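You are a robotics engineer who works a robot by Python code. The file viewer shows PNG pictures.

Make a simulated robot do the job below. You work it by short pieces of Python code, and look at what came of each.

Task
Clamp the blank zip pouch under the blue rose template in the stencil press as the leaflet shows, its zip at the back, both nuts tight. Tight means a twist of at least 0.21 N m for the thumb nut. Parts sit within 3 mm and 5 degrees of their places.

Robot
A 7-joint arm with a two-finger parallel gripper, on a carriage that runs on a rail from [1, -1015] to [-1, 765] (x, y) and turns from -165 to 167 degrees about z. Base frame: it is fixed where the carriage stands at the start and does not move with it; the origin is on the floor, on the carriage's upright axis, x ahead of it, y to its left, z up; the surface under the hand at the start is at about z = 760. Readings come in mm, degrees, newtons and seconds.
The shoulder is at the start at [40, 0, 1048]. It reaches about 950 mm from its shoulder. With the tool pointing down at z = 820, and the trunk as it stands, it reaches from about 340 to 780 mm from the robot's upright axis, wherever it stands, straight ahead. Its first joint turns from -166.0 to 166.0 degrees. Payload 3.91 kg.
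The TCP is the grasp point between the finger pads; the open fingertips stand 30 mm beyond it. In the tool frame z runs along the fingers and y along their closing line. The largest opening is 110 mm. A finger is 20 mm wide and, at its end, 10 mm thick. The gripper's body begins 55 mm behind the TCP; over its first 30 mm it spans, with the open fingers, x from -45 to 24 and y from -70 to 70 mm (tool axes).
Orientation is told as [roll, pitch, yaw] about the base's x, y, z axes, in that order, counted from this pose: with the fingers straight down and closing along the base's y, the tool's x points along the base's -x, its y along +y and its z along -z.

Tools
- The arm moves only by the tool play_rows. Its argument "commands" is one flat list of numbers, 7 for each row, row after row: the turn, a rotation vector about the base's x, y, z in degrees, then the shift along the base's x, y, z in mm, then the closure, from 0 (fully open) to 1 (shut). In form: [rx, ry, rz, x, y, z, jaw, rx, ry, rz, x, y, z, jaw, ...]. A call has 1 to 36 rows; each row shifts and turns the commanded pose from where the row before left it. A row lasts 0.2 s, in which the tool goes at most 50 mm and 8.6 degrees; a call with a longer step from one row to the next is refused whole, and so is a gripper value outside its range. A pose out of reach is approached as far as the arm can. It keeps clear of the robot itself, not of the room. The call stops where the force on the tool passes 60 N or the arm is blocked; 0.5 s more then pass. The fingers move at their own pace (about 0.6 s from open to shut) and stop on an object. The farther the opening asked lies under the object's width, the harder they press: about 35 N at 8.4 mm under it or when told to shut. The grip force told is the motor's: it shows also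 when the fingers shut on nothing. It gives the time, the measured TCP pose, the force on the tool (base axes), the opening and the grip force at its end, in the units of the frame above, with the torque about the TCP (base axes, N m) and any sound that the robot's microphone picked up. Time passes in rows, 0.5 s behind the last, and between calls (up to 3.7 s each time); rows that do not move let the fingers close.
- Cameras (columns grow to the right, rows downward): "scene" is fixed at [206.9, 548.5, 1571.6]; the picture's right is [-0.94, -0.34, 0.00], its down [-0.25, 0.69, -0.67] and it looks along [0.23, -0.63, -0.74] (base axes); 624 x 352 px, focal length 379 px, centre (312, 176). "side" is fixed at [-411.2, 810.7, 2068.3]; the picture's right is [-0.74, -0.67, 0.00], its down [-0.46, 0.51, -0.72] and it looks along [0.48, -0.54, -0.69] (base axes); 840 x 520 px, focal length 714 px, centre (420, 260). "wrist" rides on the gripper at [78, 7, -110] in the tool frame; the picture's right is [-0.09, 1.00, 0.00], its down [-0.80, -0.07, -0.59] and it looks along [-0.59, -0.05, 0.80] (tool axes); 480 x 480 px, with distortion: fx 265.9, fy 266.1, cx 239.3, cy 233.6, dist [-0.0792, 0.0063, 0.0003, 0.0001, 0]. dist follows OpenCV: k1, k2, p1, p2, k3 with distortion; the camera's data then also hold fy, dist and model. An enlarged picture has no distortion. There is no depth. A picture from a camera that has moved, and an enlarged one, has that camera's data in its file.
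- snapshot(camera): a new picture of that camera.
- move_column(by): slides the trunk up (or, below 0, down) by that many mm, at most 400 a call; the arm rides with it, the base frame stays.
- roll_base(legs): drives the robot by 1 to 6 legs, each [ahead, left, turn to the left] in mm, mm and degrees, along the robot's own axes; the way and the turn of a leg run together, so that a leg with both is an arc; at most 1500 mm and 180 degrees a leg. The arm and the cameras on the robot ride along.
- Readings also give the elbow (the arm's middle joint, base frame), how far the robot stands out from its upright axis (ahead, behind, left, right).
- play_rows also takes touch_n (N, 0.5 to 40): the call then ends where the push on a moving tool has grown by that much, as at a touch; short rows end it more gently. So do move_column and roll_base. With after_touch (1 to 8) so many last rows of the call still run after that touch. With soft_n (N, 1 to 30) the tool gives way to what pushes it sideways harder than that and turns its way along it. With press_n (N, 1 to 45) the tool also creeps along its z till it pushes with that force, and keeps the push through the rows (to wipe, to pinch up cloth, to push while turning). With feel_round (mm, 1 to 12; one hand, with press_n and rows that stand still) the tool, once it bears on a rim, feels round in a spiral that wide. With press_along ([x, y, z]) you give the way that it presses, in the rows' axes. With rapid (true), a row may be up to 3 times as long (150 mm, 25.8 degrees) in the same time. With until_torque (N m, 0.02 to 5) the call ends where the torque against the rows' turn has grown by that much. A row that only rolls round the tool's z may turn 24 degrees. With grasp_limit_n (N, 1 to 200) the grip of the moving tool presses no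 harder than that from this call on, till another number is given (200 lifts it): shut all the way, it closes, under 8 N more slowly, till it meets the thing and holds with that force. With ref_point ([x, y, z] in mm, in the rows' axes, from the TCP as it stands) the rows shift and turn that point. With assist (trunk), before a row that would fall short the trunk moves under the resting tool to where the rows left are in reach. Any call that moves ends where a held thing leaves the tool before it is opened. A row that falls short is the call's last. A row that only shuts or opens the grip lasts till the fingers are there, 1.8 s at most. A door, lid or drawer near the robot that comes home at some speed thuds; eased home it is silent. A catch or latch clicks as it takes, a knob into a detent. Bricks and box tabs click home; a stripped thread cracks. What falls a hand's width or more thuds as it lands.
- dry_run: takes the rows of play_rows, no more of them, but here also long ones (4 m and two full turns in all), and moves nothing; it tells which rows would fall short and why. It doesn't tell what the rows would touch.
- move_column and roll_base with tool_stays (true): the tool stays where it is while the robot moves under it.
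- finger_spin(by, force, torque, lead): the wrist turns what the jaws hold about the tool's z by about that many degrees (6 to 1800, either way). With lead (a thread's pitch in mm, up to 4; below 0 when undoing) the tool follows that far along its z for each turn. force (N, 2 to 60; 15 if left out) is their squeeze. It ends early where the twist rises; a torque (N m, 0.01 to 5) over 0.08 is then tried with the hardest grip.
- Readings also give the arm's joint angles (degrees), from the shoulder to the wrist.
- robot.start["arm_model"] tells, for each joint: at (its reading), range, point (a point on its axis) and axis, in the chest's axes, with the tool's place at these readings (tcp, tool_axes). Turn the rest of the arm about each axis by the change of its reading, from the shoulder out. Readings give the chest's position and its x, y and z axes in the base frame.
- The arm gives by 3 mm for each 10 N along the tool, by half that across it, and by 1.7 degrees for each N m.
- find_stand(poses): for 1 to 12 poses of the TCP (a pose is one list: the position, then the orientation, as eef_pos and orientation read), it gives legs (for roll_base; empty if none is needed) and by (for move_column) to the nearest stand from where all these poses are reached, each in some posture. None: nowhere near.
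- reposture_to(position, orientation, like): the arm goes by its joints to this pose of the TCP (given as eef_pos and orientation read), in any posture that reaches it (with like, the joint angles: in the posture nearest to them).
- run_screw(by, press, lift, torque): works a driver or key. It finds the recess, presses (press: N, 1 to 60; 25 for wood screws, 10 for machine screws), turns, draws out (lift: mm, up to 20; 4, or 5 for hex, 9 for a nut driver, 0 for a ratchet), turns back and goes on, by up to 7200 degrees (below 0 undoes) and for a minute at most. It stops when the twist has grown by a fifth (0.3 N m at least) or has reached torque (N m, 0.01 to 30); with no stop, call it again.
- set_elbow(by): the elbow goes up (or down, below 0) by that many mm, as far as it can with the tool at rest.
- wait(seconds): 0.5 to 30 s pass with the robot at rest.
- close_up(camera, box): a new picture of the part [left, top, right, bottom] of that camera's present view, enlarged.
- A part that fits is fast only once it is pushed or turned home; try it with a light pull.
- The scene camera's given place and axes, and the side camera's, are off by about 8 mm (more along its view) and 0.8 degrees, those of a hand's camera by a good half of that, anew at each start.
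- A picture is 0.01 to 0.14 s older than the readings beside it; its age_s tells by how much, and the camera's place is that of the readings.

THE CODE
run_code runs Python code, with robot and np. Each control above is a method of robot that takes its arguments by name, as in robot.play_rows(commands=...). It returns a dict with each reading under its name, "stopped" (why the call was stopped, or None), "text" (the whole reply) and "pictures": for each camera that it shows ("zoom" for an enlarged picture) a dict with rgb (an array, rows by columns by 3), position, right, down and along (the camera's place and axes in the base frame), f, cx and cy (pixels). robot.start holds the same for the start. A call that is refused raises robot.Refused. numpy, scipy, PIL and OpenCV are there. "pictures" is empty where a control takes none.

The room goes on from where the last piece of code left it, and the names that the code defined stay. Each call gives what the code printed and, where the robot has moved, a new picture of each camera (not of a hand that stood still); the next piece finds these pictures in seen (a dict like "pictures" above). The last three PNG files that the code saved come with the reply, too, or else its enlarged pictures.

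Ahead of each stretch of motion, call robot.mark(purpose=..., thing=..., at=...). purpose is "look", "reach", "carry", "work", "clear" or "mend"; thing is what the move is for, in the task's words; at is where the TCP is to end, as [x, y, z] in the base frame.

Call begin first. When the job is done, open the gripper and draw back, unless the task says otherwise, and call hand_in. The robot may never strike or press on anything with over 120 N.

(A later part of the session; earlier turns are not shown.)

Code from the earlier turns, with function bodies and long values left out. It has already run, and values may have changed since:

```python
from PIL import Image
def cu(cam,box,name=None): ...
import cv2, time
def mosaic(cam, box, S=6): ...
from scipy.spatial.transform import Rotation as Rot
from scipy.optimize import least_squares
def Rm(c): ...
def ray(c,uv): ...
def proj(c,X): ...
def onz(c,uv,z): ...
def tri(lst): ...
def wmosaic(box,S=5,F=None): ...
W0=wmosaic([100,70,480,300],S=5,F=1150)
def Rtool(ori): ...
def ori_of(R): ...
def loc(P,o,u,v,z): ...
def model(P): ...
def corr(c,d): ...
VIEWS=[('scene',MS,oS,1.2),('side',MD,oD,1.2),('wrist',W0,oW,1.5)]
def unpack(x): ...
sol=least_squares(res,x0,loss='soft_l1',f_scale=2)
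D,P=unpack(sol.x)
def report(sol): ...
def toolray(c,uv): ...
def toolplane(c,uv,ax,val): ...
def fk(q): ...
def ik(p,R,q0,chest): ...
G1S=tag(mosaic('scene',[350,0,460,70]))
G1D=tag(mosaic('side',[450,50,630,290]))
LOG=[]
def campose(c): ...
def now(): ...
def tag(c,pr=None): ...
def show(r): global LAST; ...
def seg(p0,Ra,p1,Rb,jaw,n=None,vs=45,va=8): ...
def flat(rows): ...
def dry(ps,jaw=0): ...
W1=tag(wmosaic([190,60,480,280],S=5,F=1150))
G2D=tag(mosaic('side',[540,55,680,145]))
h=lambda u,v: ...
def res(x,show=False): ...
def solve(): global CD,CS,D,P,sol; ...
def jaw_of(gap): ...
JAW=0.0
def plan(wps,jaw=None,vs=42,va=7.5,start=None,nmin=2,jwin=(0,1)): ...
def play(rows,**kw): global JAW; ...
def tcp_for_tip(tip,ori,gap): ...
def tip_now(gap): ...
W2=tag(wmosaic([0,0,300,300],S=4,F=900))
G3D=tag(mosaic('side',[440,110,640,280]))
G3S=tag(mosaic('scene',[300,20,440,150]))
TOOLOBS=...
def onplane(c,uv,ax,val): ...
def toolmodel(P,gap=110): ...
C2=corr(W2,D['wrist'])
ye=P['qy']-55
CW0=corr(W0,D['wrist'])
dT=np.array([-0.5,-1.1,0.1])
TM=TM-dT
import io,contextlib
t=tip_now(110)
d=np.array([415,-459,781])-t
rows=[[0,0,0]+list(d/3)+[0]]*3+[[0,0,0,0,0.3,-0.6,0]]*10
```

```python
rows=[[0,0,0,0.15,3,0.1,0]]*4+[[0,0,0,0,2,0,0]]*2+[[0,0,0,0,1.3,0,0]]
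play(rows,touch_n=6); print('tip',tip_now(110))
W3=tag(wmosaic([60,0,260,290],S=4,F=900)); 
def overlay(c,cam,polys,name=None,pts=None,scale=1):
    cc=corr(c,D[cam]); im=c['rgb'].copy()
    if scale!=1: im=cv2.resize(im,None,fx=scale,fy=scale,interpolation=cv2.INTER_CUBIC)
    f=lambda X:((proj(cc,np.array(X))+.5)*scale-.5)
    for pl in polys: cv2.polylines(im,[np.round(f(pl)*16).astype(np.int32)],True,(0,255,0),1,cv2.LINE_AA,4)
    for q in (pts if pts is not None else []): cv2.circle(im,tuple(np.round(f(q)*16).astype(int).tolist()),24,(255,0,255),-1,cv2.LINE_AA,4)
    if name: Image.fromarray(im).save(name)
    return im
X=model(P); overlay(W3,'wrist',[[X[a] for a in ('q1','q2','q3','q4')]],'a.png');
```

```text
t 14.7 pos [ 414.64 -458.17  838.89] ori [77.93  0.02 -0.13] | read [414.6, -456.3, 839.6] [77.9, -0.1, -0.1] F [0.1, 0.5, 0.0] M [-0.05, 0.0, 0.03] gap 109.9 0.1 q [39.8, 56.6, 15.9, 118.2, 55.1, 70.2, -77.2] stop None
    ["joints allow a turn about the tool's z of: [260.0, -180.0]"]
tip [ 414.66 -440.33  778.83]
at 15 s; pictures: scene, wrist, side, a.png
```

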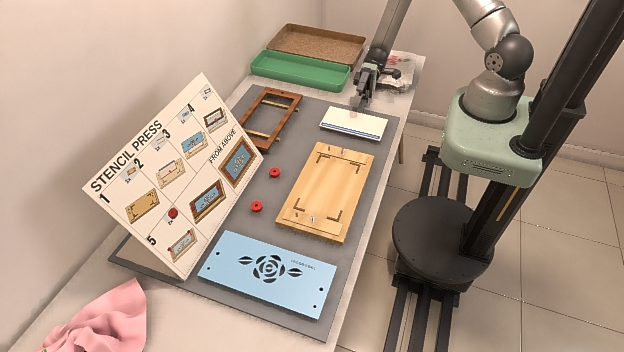

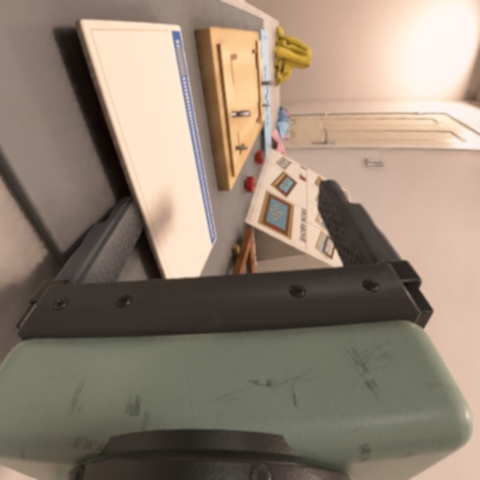

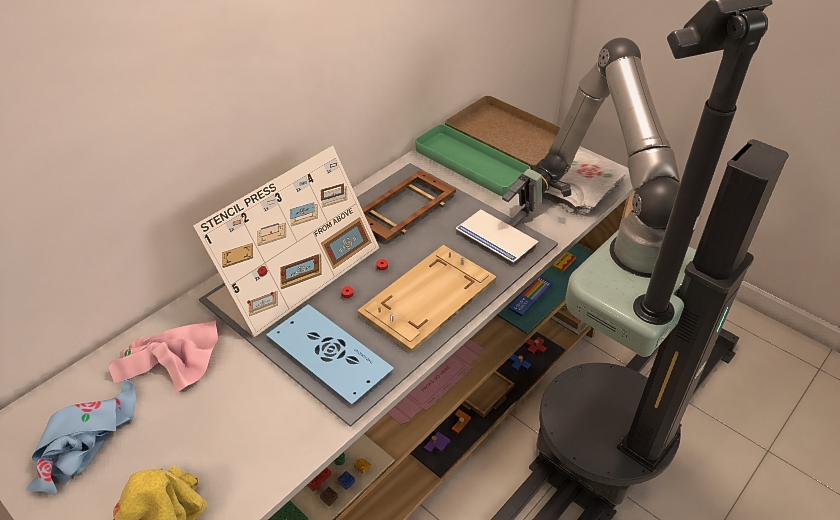

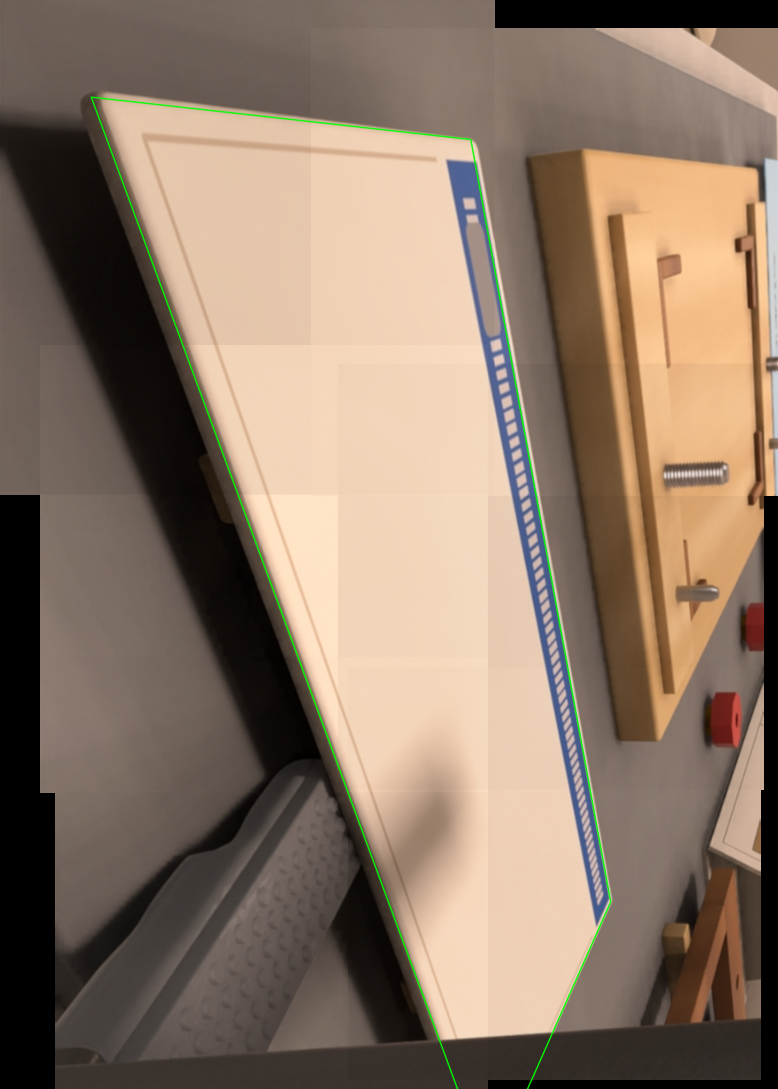

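```python
p,R=now(); n=10
tgt=np.array([p[0],-458.6,830.5]); d=(tgt-p)/n
rows=[[-(ori_of(R)[0]-65)/n,0,0]+list(d)+[jaw_of(110-(110-12)*(i+1)/n)] for i in range(n)]+[[0,0,0,0,0,0,1.0]]
play(rows)
W4=tag(wmosaic([120,0,340,290],S=4,F=900)); Image.fromarray(W4['rgb']).save('a.png')
z=cu('side',[445,165,585,275],'b.png')
```

```text
t 17.5 pos [ 415.33 -457.37  831.39] ori [65.22  0.01 -0.08] | read [415.2, -457.8, 831.7] [65.3, 0.0, -0.1] F [0.5, 0.3, -1.2] M [0.01, 0.02, 0.06] gap 3.8 35.2 q [36.0, 50.6, 14.0, 121.5, 55.6, 60.5, -75.5] stop None
    ["joints allow a turn about the tool's z of: [260.0, -190.0]"]
at 18 s; pictures: scene, wrist, side, a.png, b.png
```

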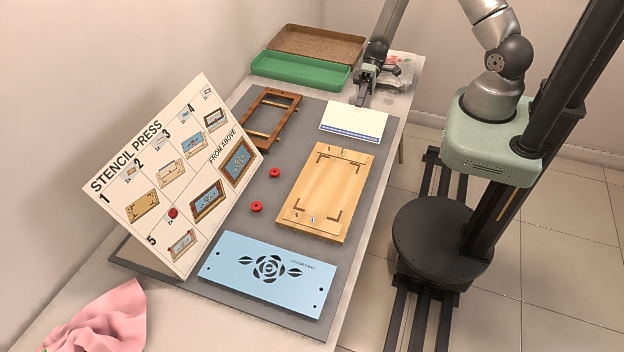

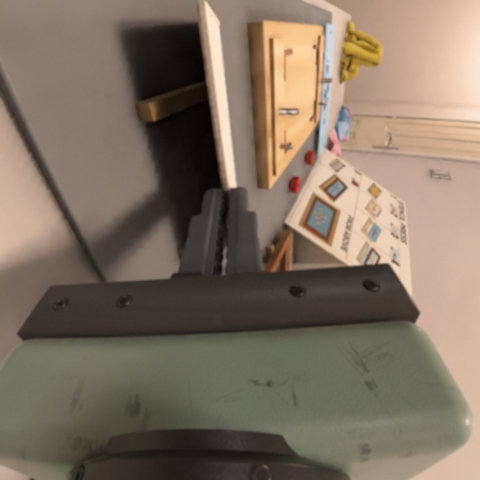

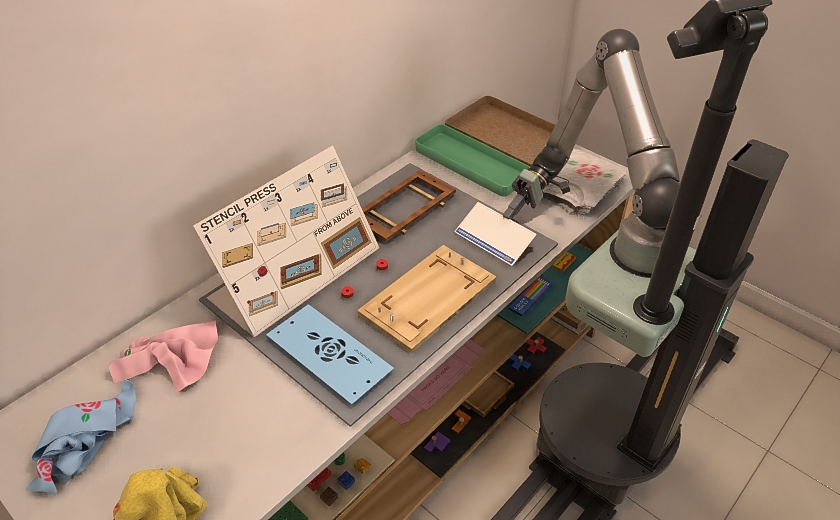

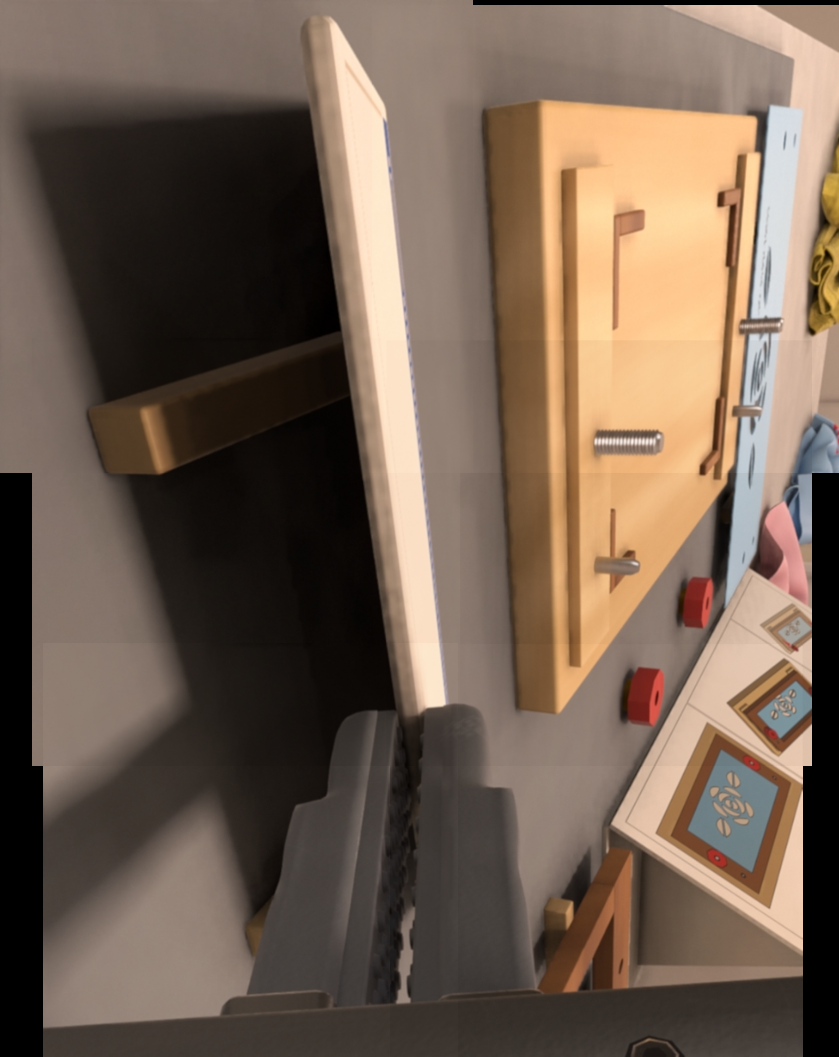

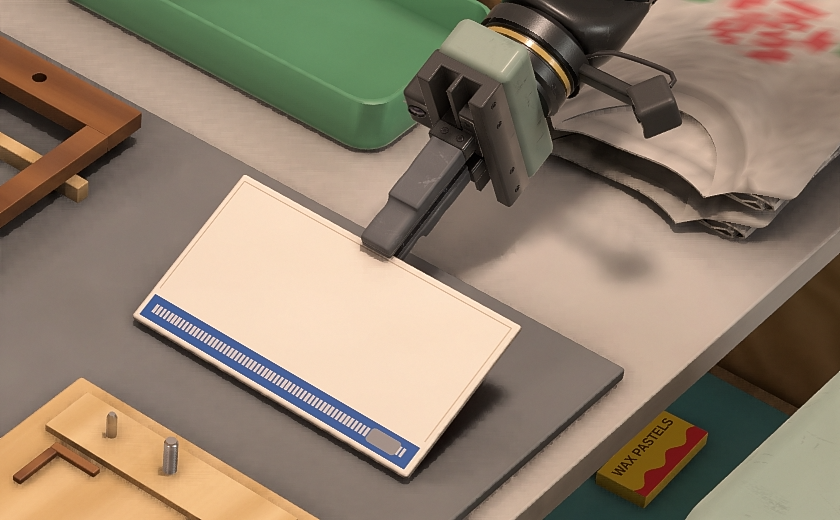

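```python
robot.mark(purpose="carry",thing="blank zip pouch",at=[343,-105,842])
rows=plan([[418,-440,890,65,0,0],[440,-230,905,65,0,-15],[400,-125,900,65,0,-58],[345,-105,885,65,0,-88],[339,-105,860,65,0,-90]],vs=38,va=7)
t=robot.dry_run(commands=flat(rows))['text']; print(len(rows),t)
if 'every row' in t: play(rows)
A=tag(mosaic('scene',[265,120,410,255])); B=tag(mosaic('side',[350,225,520,360]))
Image.fromarray(A['rgb']).save('a.png'); Image.fromarray(B['rgb']).save('b.png')
W5=tag(wmosaic([60,0,340,290],S=4,F=900)); Image.fromarray(W5['rgb']).save('c.png')
```

```text
20 every row is in reach
t 22.3 pos [ 420.67 -398.5   895.62] ori [64.88 -0.07 -1.45] | read [420.5, -397.9, 896.3] [64.9, -0.1, -1.4] F [0.0, 0.1, -0.4] M [-0.04, 0.01, -0.04] gap 0.0 25.8 q [75.9, 87.8, 78.4, 127.9, -33.3, 37.2, 16.3] stop stopped in row 4: the held thing left the tool; the commanded pose is now the measured one
    ["joints allow a turn about the tool's z of: [240.0, -210.0]", 'stopped in row 4: the held thing left the tool; the commanded pose is now the measured one']
at 22 s; pictures: scene, wrist, side, a.png, b.png, c.png
```

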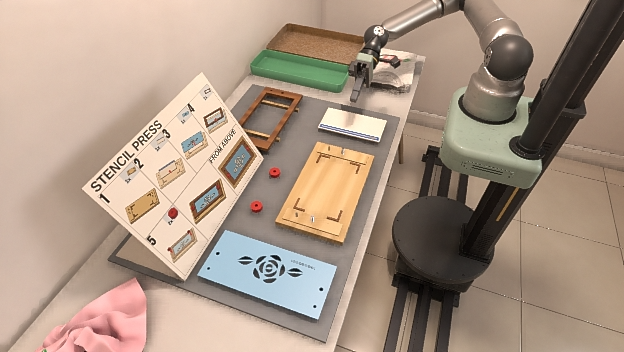

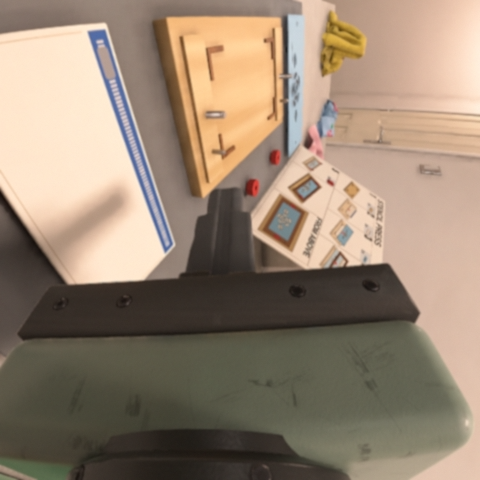

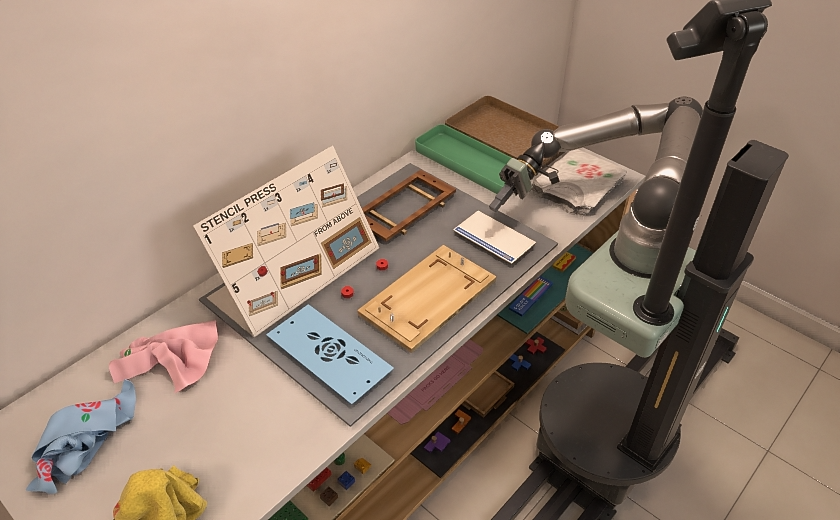

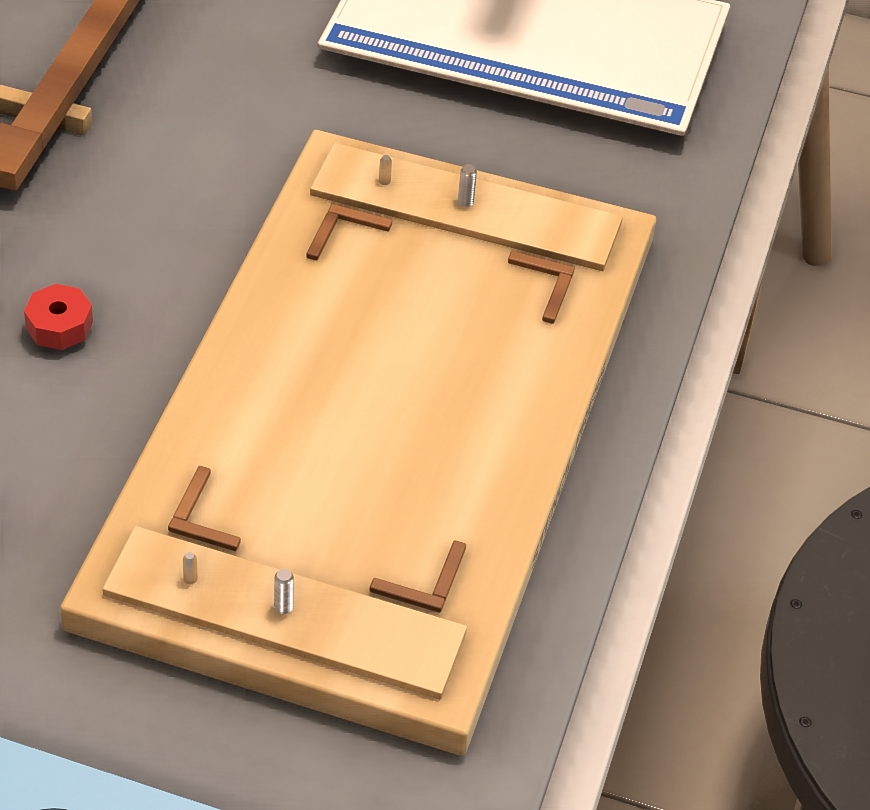

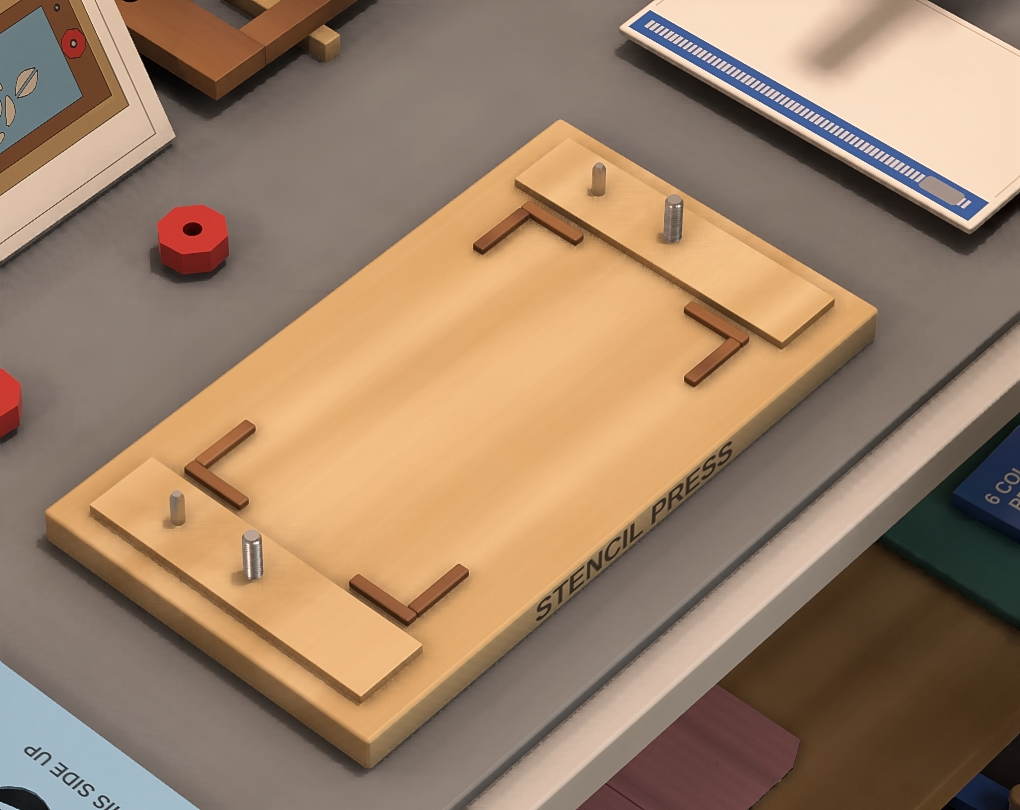

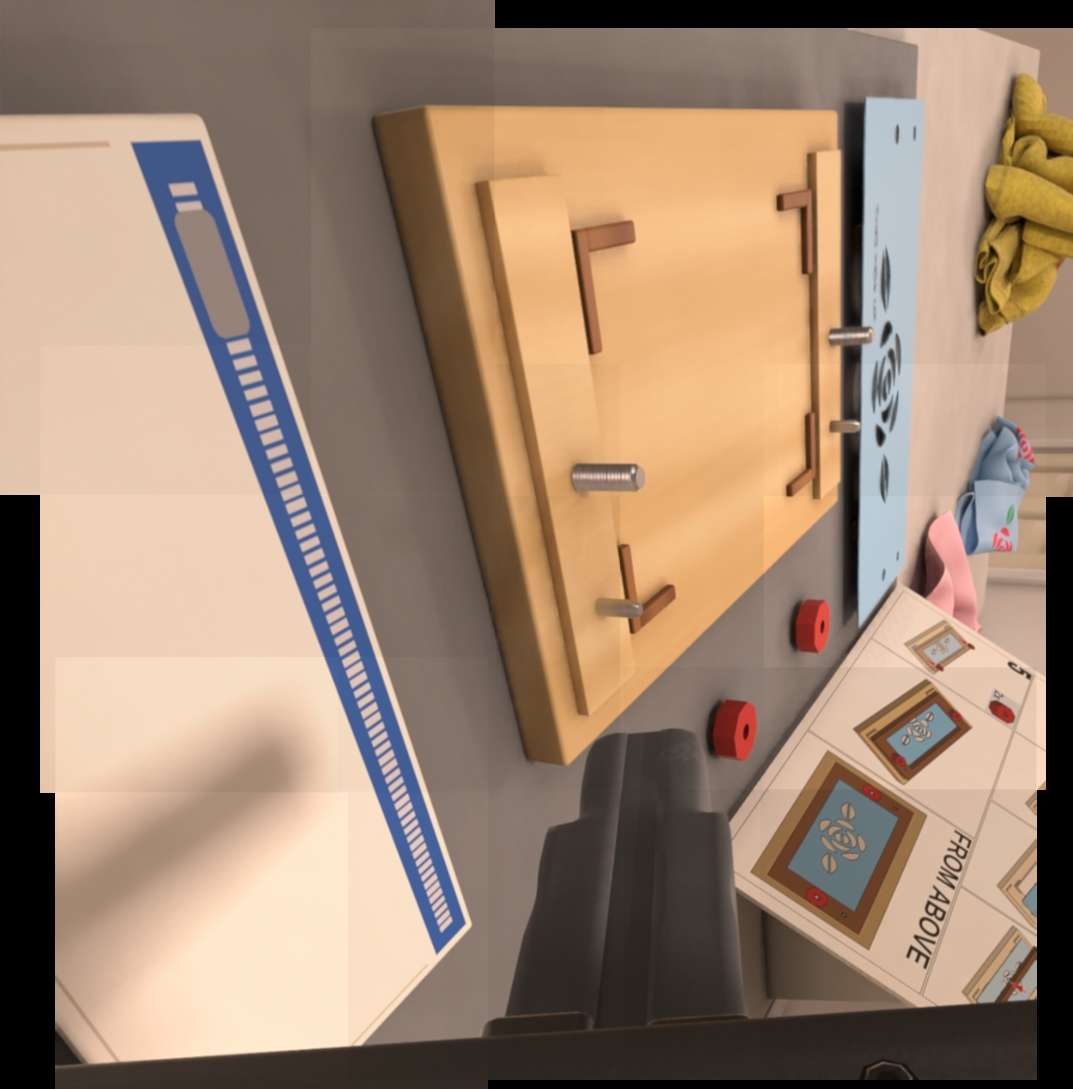

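```python
def edge_pts(c,cc,A,B,n=30,win=5,mode='blue',skip=None,lo=.06,hi=.94,sign=0):
    """sub-pixel edge points near the projected segment AB"""
    im=c['rgb'].astype(np.float32)
    g={'blue':im[...,2],'gray':im.mean(2),'b-r':im[...,2]-im[...,0],'green':im[...,1],'r-g':im[...,0]-im[...,1]}[mode]
    g=cv2.GaussianBlur(g,(0,0),0.8); out=[]
    a,b=proj(cc,A),proj(cc,B); t=(b-a)/np.linalg.norm(b-a); nr=np.array([t[1],-t[0]])
    from scipy.ndimage import map_coordinates
    for u in np.linspace(lo,hi,n):
        if skip and skip[0]<u<skip[1]: continue
        q=proj(cc,A+(B-A)*u)
        if not(win+2<q[0]<g.shape[1]-win-2 and win+2<q[1]<g.shape[0]-win-2): continue
        s=np.arange(-win,win+.01,.25); v=sum(map_coordinates(g,[(q[1]+w*t[1]+s*nr[1]),(q[0]+w*t[0]+s*nr[0])],order=1) for w in(-2,-1,0,1,2))/5
        gr=np.convolve(np.gradient(v),np.ones(5)/5,'same'); gr=np.abs(gr) if sign==0 else gr*sign
        i=int(np.argmax(gr))
        if 2<i<len(s)-3 and gr[i]>0.8: out.append(q+s[i]*nr)
    return np.array(out)
def fitpose(obs,pts,x0,prior=None):
    """obs: (cam dict, {name:uv}); pts: name->local; x: pos+euler"""
    def f(x):
        R=Rot.from_euler('xyz',x[3:],degrees=True).as_matrix()
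        r=np.concatenate([(proj(c,np.array([x[:3]+R@np.array(pts[n],float) for n in o]))-np.array(list(o.values()))).ravel() for c,o in obs])
        return r if prior is None else np.r_[r,prior(x)]
    s=least_squares(f,np.array(x0,float)); return s.x,s.fun
QP=dict(q4=(54.6,-100,0),q1=(-54.6,-100,0),q2=(-54.6,100,0),q3=(54.6,100,0))
xq,e=fitpose([(corr(z,D['side']),dict(q1=(244,175),q2=(522,326),q3=(405,478),q4=(133,316))),(corr(W4,D['wrist']),dict(q2=(328,15),q3=(386,108)))],QP,[415,-390,800,0,25,90])
print(xq,e); R=Rot.from_euler('xyz',xq[3:],degrees=True).as_matrix(); Rt=Rtool(W4['ori'])
print('edge in tool',Rt.T@(xq[:3]+R@[-55,0,0]-W4['tcp']),'far',Rt.T@(xq[:3]+R@[55,0,0]-W4['tcp']))
A=mosaic('scene',[305,90,409,149]); B=mosaic('side',[430,190,570,277])
Image.fromarray(A['rgb']).save('a.png'); Image.fromarray(B['rgb']).save('b.png')
cu('wrist',[180,170,280,280],'c.png');
```

```text
[ 415.64 -384.31  797.68    0.43   24.74   89.25] [ 2.2   0.43 -2.09  2.   -1.1  -1.87  0.18 -1.55  0.36  0.73 -0.85 -1.79]
edge in tool [ 0.37 -0.02 25.47] far [ -0.8    0.05 135.47]
at 22 s; pictures: a.png, b.png, c.png
```

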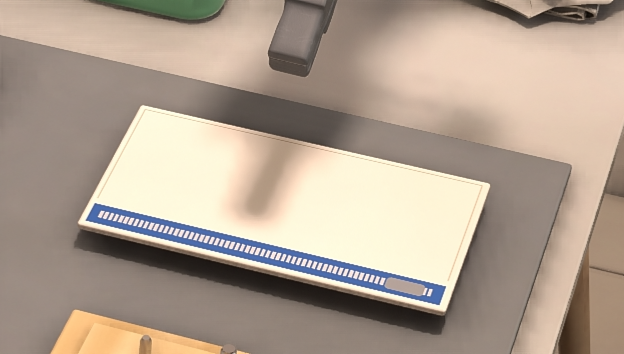

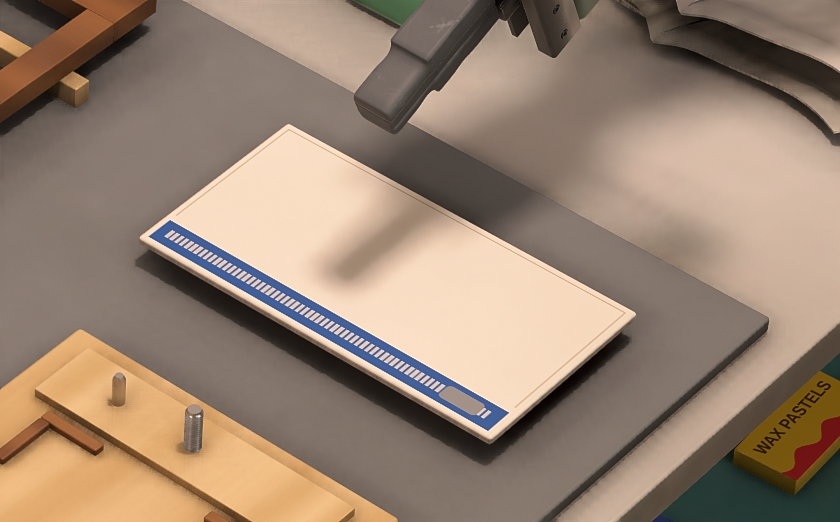

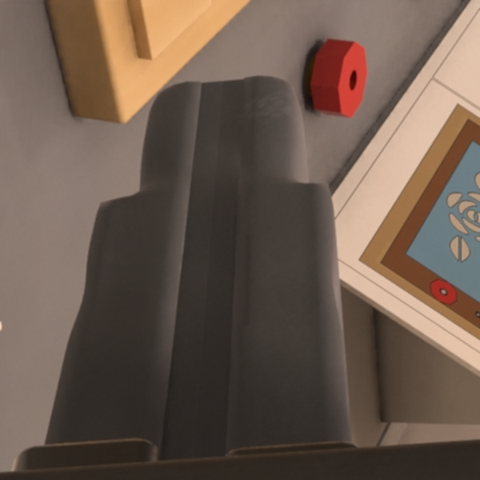

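```python
xq,e=fitpose([(corr(A,D['scene']),dict(q1=(142,105),q2=(490,184),q3=(444,313),q4=(79,223))),(corr(B,D['side']),dict(q1=(289,124),q2=(636,313),q3=(490,440),q4=(140,236))),(corr(W5,D['wrist']),dict(q3=(203,114),q4=(471,926)))],QP,[415,-390,784,0,0,90])
print(xq,e)
C4=corr(W4,D['wrist'])
print('batten end',onz(C4,(89,408),768.5),onz(C4,(107,473),768.5),onz(C4,(140,404),780.5),onz(C4,(162,474),780.5))
Z=tag(cu('wrist',[180,170,280,280])); CZ=corr(Z,D['wrist'])
print([toolplane(CZ,uv,0,10) for uv in [(142,160),(304,150),(198,100),(243,100),(220,82),(95,220),(334,210)]])
Wf=tag(cu('wrist',[0,0,480,480])); CF=corr(Wf,D['wrist'])
print('body',[toolplane(CF,uv,0,20) for uv in [(392,258),(412,305),(464,418),(0,400),(35,328)]])
C5=corr(W5,D['wrist'])
print('template batten?',onz(C4,(723,490),768.5),onz(C4,(723,520),768.5))
z=tag(cu('wrist',[270,0,310,170],'a.png'))
im=np.hstack([cu('wrist',[270,y,310,y+40])['rgb'] for y in (30,70,110)]); Image.fromarray((255*(im/255.)**.5).astype(np.uint8)).save('b.png')
```

```text
[ 416.72 -387.16  784.34    0.04    0.33   90.33] [ 0.73 -0.26  0.72  0.23  0.96 -1.19 -0.11  0.12  0.34 -0.63  1.08  0.99  1.16  0.04  0.32  1.56  0.2   1.75  0.74 -1.03]
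batten end [ 355.62 -435.32  768.5 ] [ 365.62 -435.7   768.5 ] [ 355.   -436.37  780.5 ] [ 365.63 -435.69  780.5 ]
[array([10.  , -9.57,  7.47]), array([10.  , 10.72,  6.66]), array([10.  , -3.32, 22.34]), array([10.  ,  2.82, 21.24]), array([10.  , -0.52, 27.15]), array([ 10.  , -13.87,  -5.48]), array([10.  , 13.85, -7.36])]
body [array([ 20.  ,  64.88, -55.94]), array([ 20.  ,  60.03, -75.94]), array([  20.  ,   54.32, -102.66]), array([ 20.  , -51.99, -96.13]), array([ 20.  , -57.76, -76.38])]
template batten? [523.25 146.97 768.5 ] [547.64 157.03 768.5 ]
at 22 s; pictures: a.png, b.png
```

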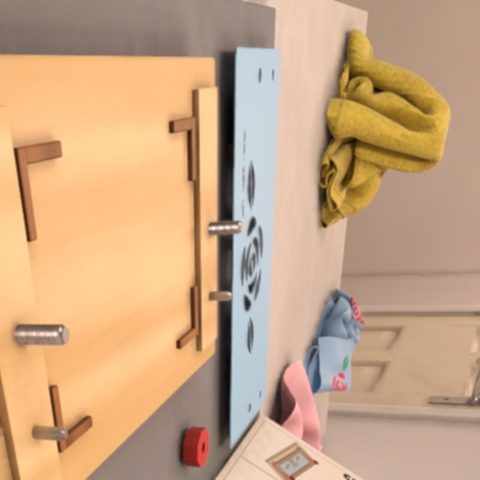

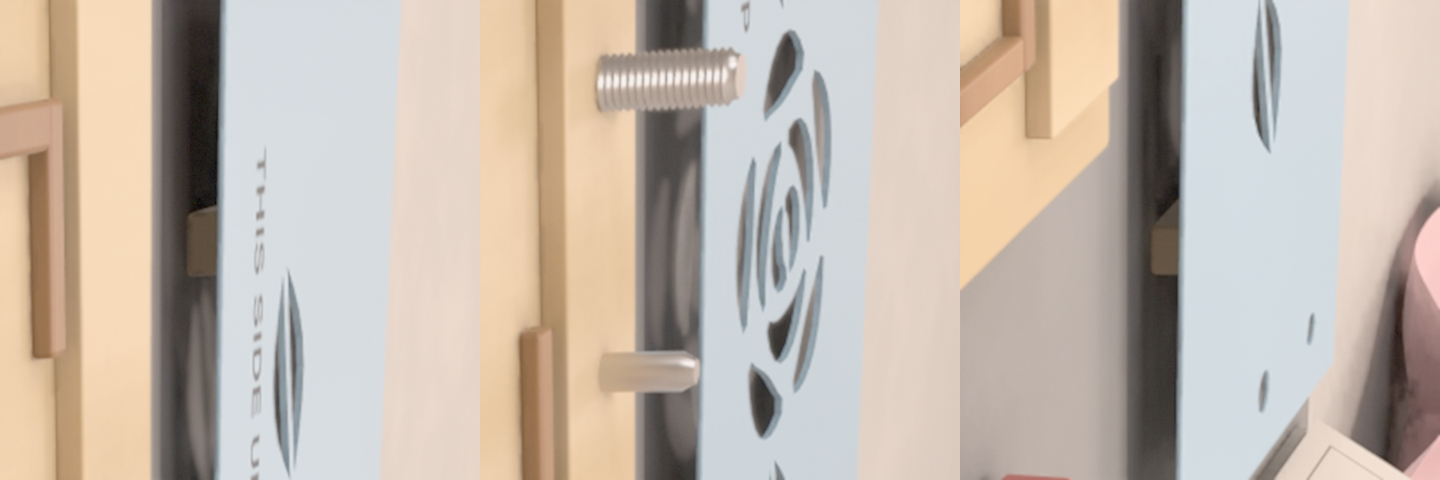

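```python
robot.mark(purpose="mend",thing="blank zip pouch",at=[416.7,-405,820])
o=[78,0,0]; g=84
rows=plan([list(tcp_for_tip([416.7,-450,803],[76,0,0],g))+[76,0,0],list(tcp_for_tip([416.7,-451,783],o,g))+o],jaw=jaw_of(g),vs=25,jwin=(0,.7))
t=robot.dry_run(commands=flat(rows))['text']; print(len(rows),t)
r=play(rows); gp=r['finger_gap']; t=tip_now(gp); print('tip',t)
d=np.array([416.7,-445,779.2])-t
rows=[[0,0,0]+list(d/2)+[JAW]]*2+[[0,0,0,0,4.5,0,JAW]]*11
play(rows,touch_n=8); print('tip',tip_now(gp))
W6=tag(wmosaic([60,0,260,290],S=4,F=900)); Image.fromarray(W6['rgb']).save('a.png')
```

```text
6 every row is in reach
t 24.0 pos [ 417.89 -472.09  831.26] ori [77.98 -0.04 -0.09] | read [416.6, -470.7, 830.1] [78.0, -0.3, 0.0] F [-0.5, -0.2, 0.1] M [0.0, 0.0, 0.03] gap 83.9 0.2 q [85.6, 104.0, 72.3, 116.2, -28.9, 54.5, -2.8] stop None
    ["joints allow a turn about the tool's z of: [250.0, -180.0]"]
tip [ 417.95 -451.48  783.98]
t 27.0 pos [ 415.61 -414.18  826.3 ] ori [77.85 -0.1  -0.03] | read [416.4, -414.4, 827.0] [77.9, -0.2, 0.0] F [-0.1, -0.1, -0.6] M [0.01, 0.0, -0.01] gap 83.9 0.1 q [80.5, 104.2, 70.5, 120.2, -30.4, 45.2, -0.9] stop None
    ["joints allow a turn about the tool's z of: [250.0, -180.0]"]
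tip [ 415.7  -393.68  778.97]
at 27 s; pictures: scene, wrist, side, a.png
```

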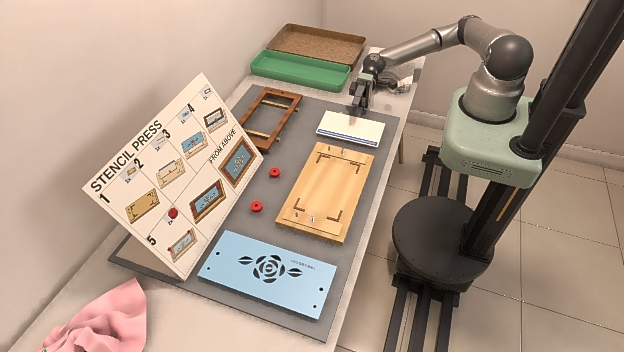

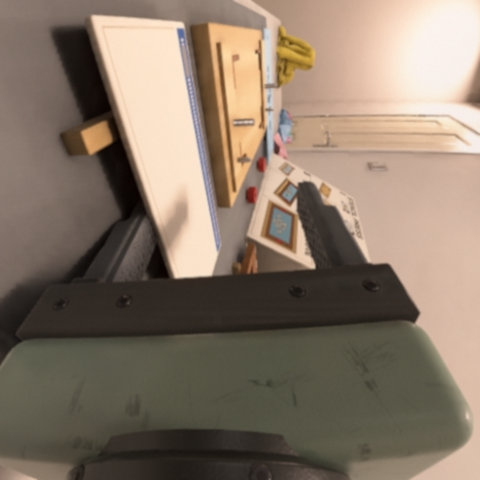

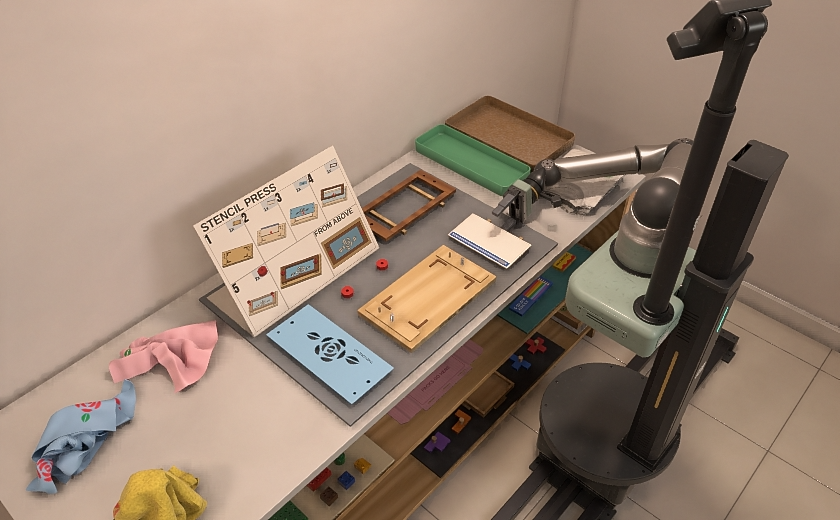

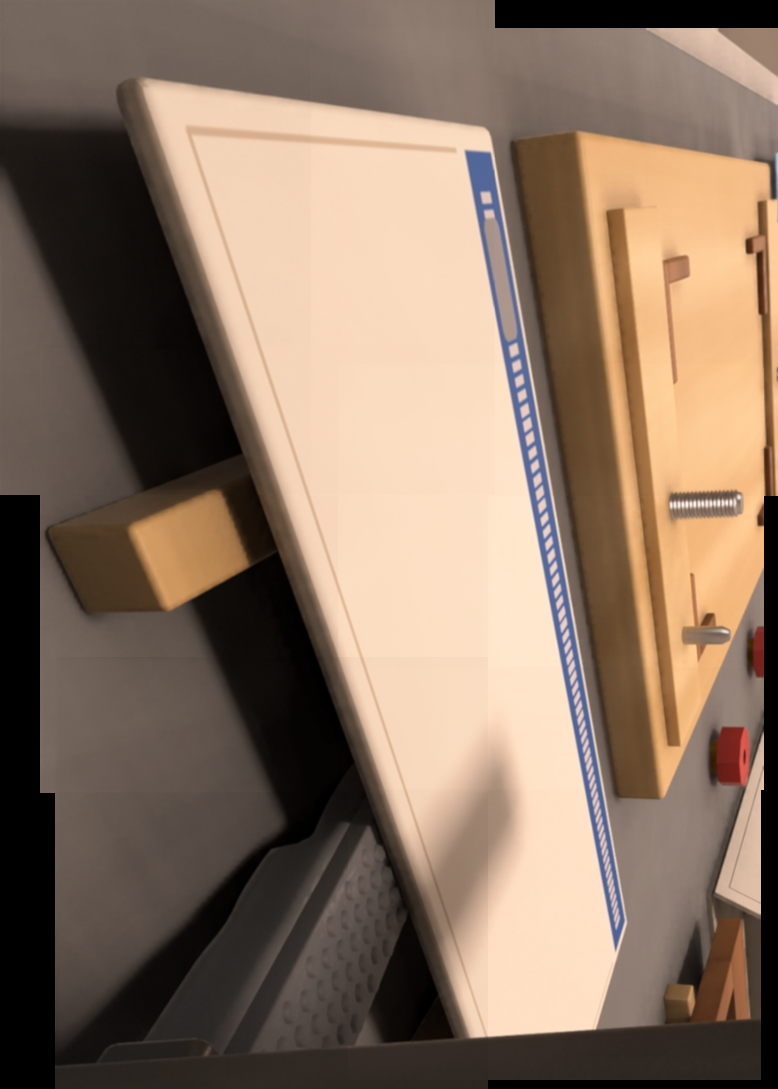

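```python
def refine_rect(views,x0,W,L,edges=None,win=4,mode='blue',iters=2,skip=None,extra=None):
    """fit the pose of a rectangle (local x: +-W, y: +-L) to image edges; views: (image dict, cam name, [edge ids])"""
    C=np.array([[W,-L,0],[W,L,0],[-W,L,0],[-W,-L,0]],float); x=np.array(x0,float)
    for it in range(iters):
        R=Rot.from_euler('xyz',x[3:],degrees=True).as_matrix(); Xw=x[:3]+C@R.T; E=[]
        for c,cam,es in views:
            cc=corr(c,D[cam])
            for e,dz in es:
                off=R@[0,0,dz]
                pts=edge_pts(c,cc,Xw[e]+off,Xw[(e+1)%4]+off,win=win if it==0 else 3,mode=mode,skip=skip if e==2 else None)
                if len(pts): E.append((cc,e,dz,pts))
        def f(x):
            R=Rot.from_euler('xyz',x[3:],degrees=True).as_matrix(); Xw=x[:3]+C@R.T; r=[]
            for cc,e,dz,pts in E:
                off=R@[0,0,dz]; a,b=proj(cc,Xw[e]+off),proj(cc,Xw[(e+1)%4]+off); t=(b-a)/np.linalg.norm(b-a); r+=list((pts-a)@[t[1],-t[0]])
            return np.array(r) if extra is None else np.r_[r,extra(x)]
        s=least_squares(f,x,loss='soft_l1',f_scale=.5); x=s.x
    return x,np.median(np.abs(s.fun)),len(s.fun)
xq,e=fitpose([(corr(W6,D['wrist']),dict(q2=(138,80),q3=(489,129),q4=(627,921)))],QP,[416,-360,785,0,3,90]); print(xq,e)
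R=Rot.from_euler('xyz',xq[3:],degrees=True).as_matrix(); Rt=Rtool(W6['ori'])
print('edge',xq[:3]+R@[-55,0,-4],'in tool',Rt.T@(xq[:3]+R@[-55,0,-4]-W6['tcp']))
A=mosaic('scene',[305,95,409,154]); B=mosaic('side',[430,190,570,277])
poly=[xq[:3]+R@np.array(QP[a]) for a in ('q1','q2','q3','q4')]
overlay(A,'scene',[poly],'a.png',scale=2); overlay(B,'side',[poly],'b.png',scale=2);
```

```text
[ 416.74 -363.64  783.87    0.04    3.35   90.85] [ 0. -0. -0. -0. -0.  0.]
edge [ 417.56 -418.78  783.09] in tool [ -1.88 -43.21   4.6 ]
at 27 s; pictures: a.png, b.png
```

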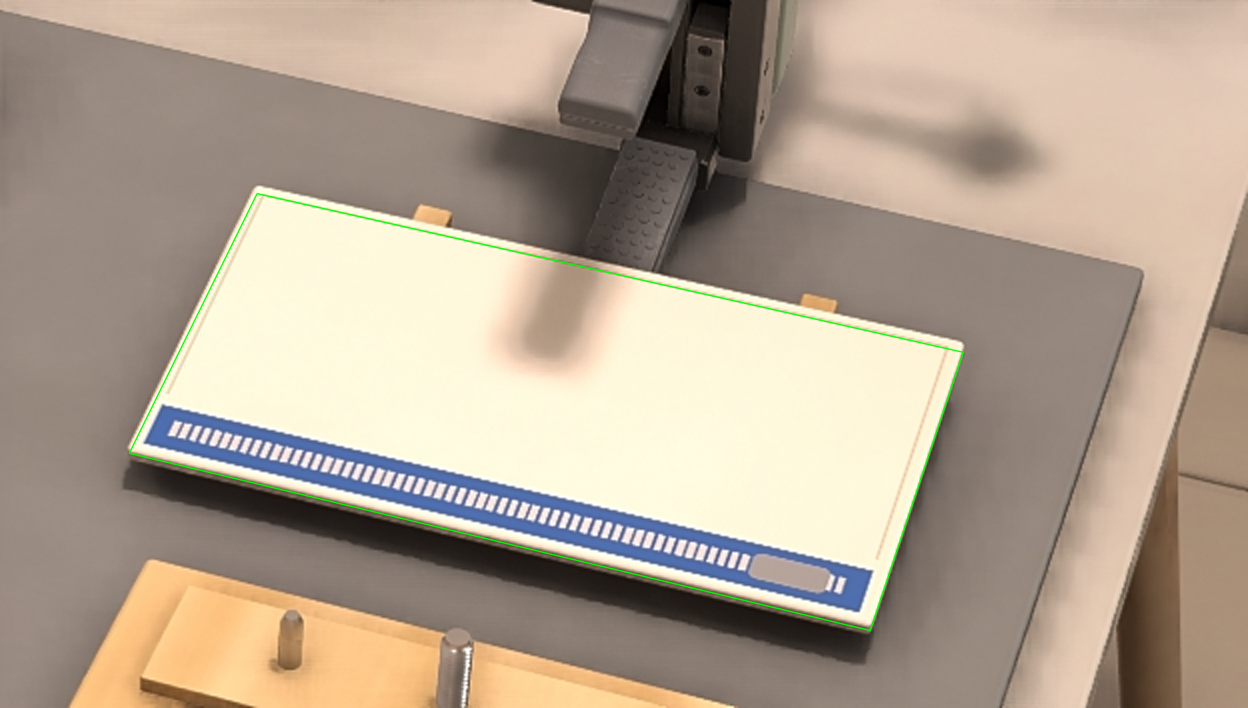

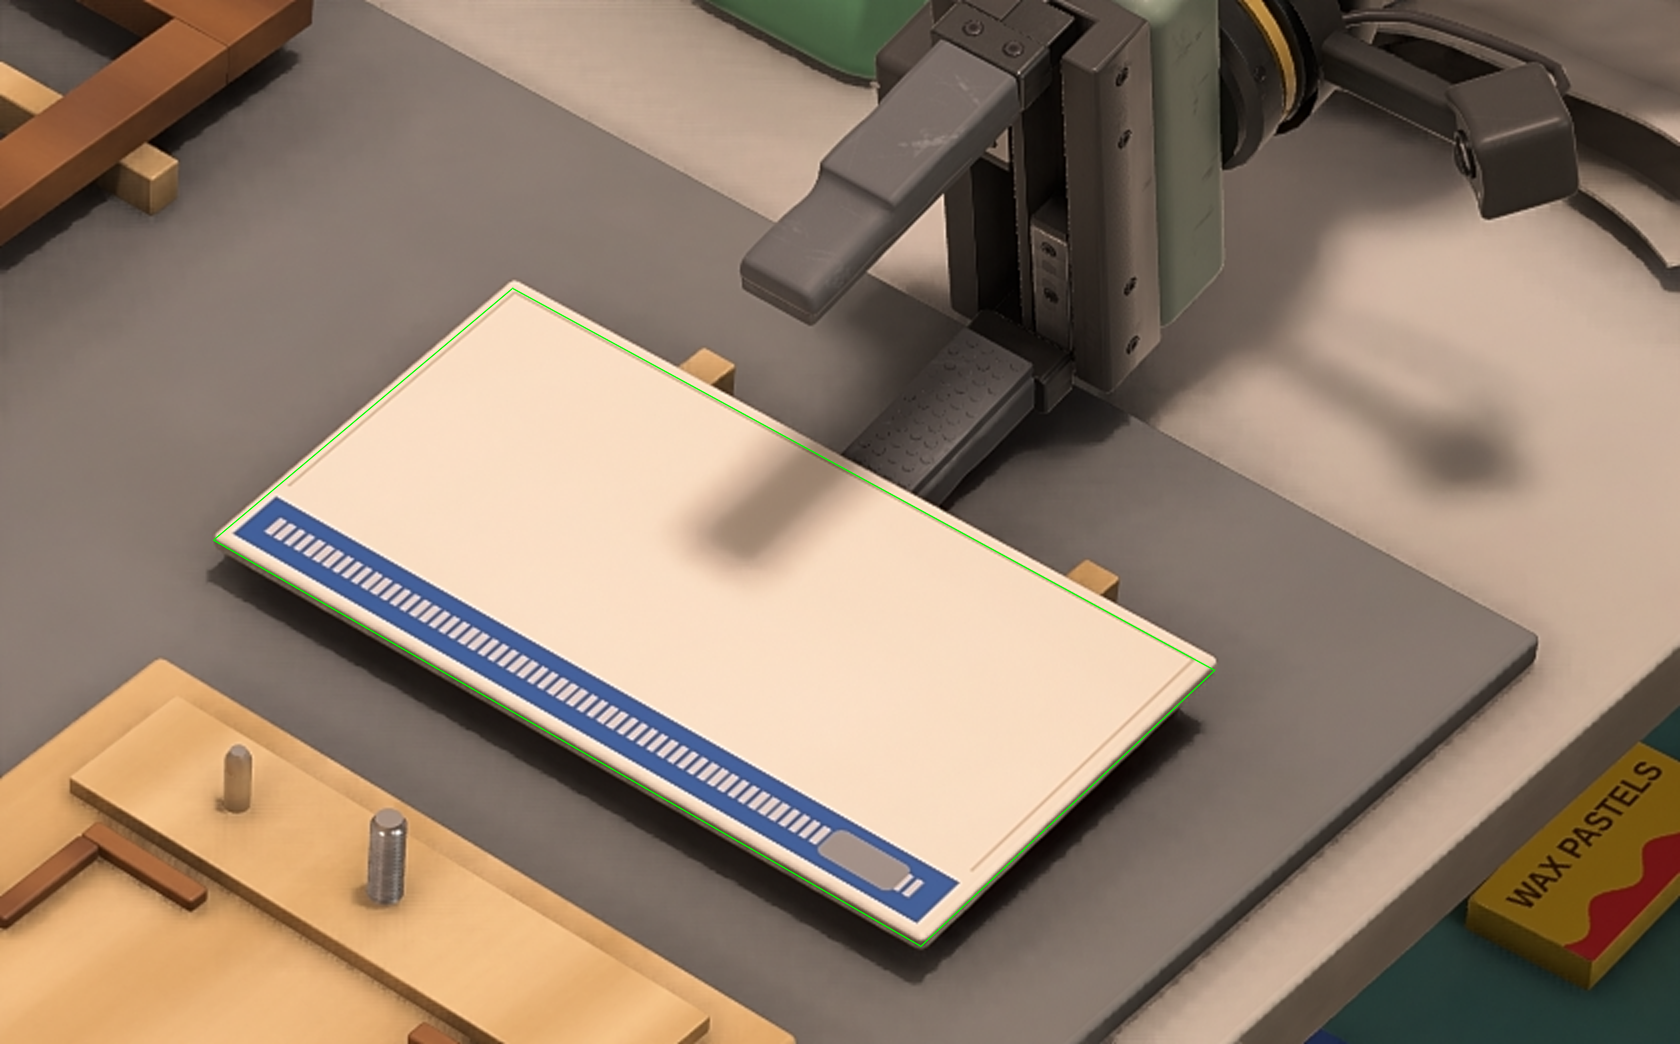

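```python
rows=[[-4.5,0,0,0,0,1.2,1.0],[-4.5,0,0,0,0,0,1.0],[-4,0,0,0,0,-1.5,1.0],[0,0,0,0,0,0,1.0]]
play(rows)
W7=tag(wmosaic([120,0,340,290],S=4,F=900)); Image.fromarray(W7['rgb']).save('a.png')
A=tag(mosaic('scene',[305,85,409,155])); B=tag(mosaic('side',[430,190,570,277]))
Image.fromarray(A['rgb']).save('b.png'); Image.fromarray(B['rgb']).save('c.png')
```

```text
t 28.0 pos [ 415.24 -416.56  826.37] ori [65.03  0.   -0.09] | read [415.9, -414.7, 827.4] [65.0, -0.1, 0.1] F [-0.9, -0.3, -0.5] M [-0.06, -0.01, 0.01] gap 3.5 35.1 q [76.7, 92.8, 70.1, 123.9, -35.3, 39.0, 7.1] stop None
    ["joints allow a turn about the tool's z of: [250.0, -200.0]"]
at 28 s; pictures: scene, wrist, side, a.png, b.png, c.png
```

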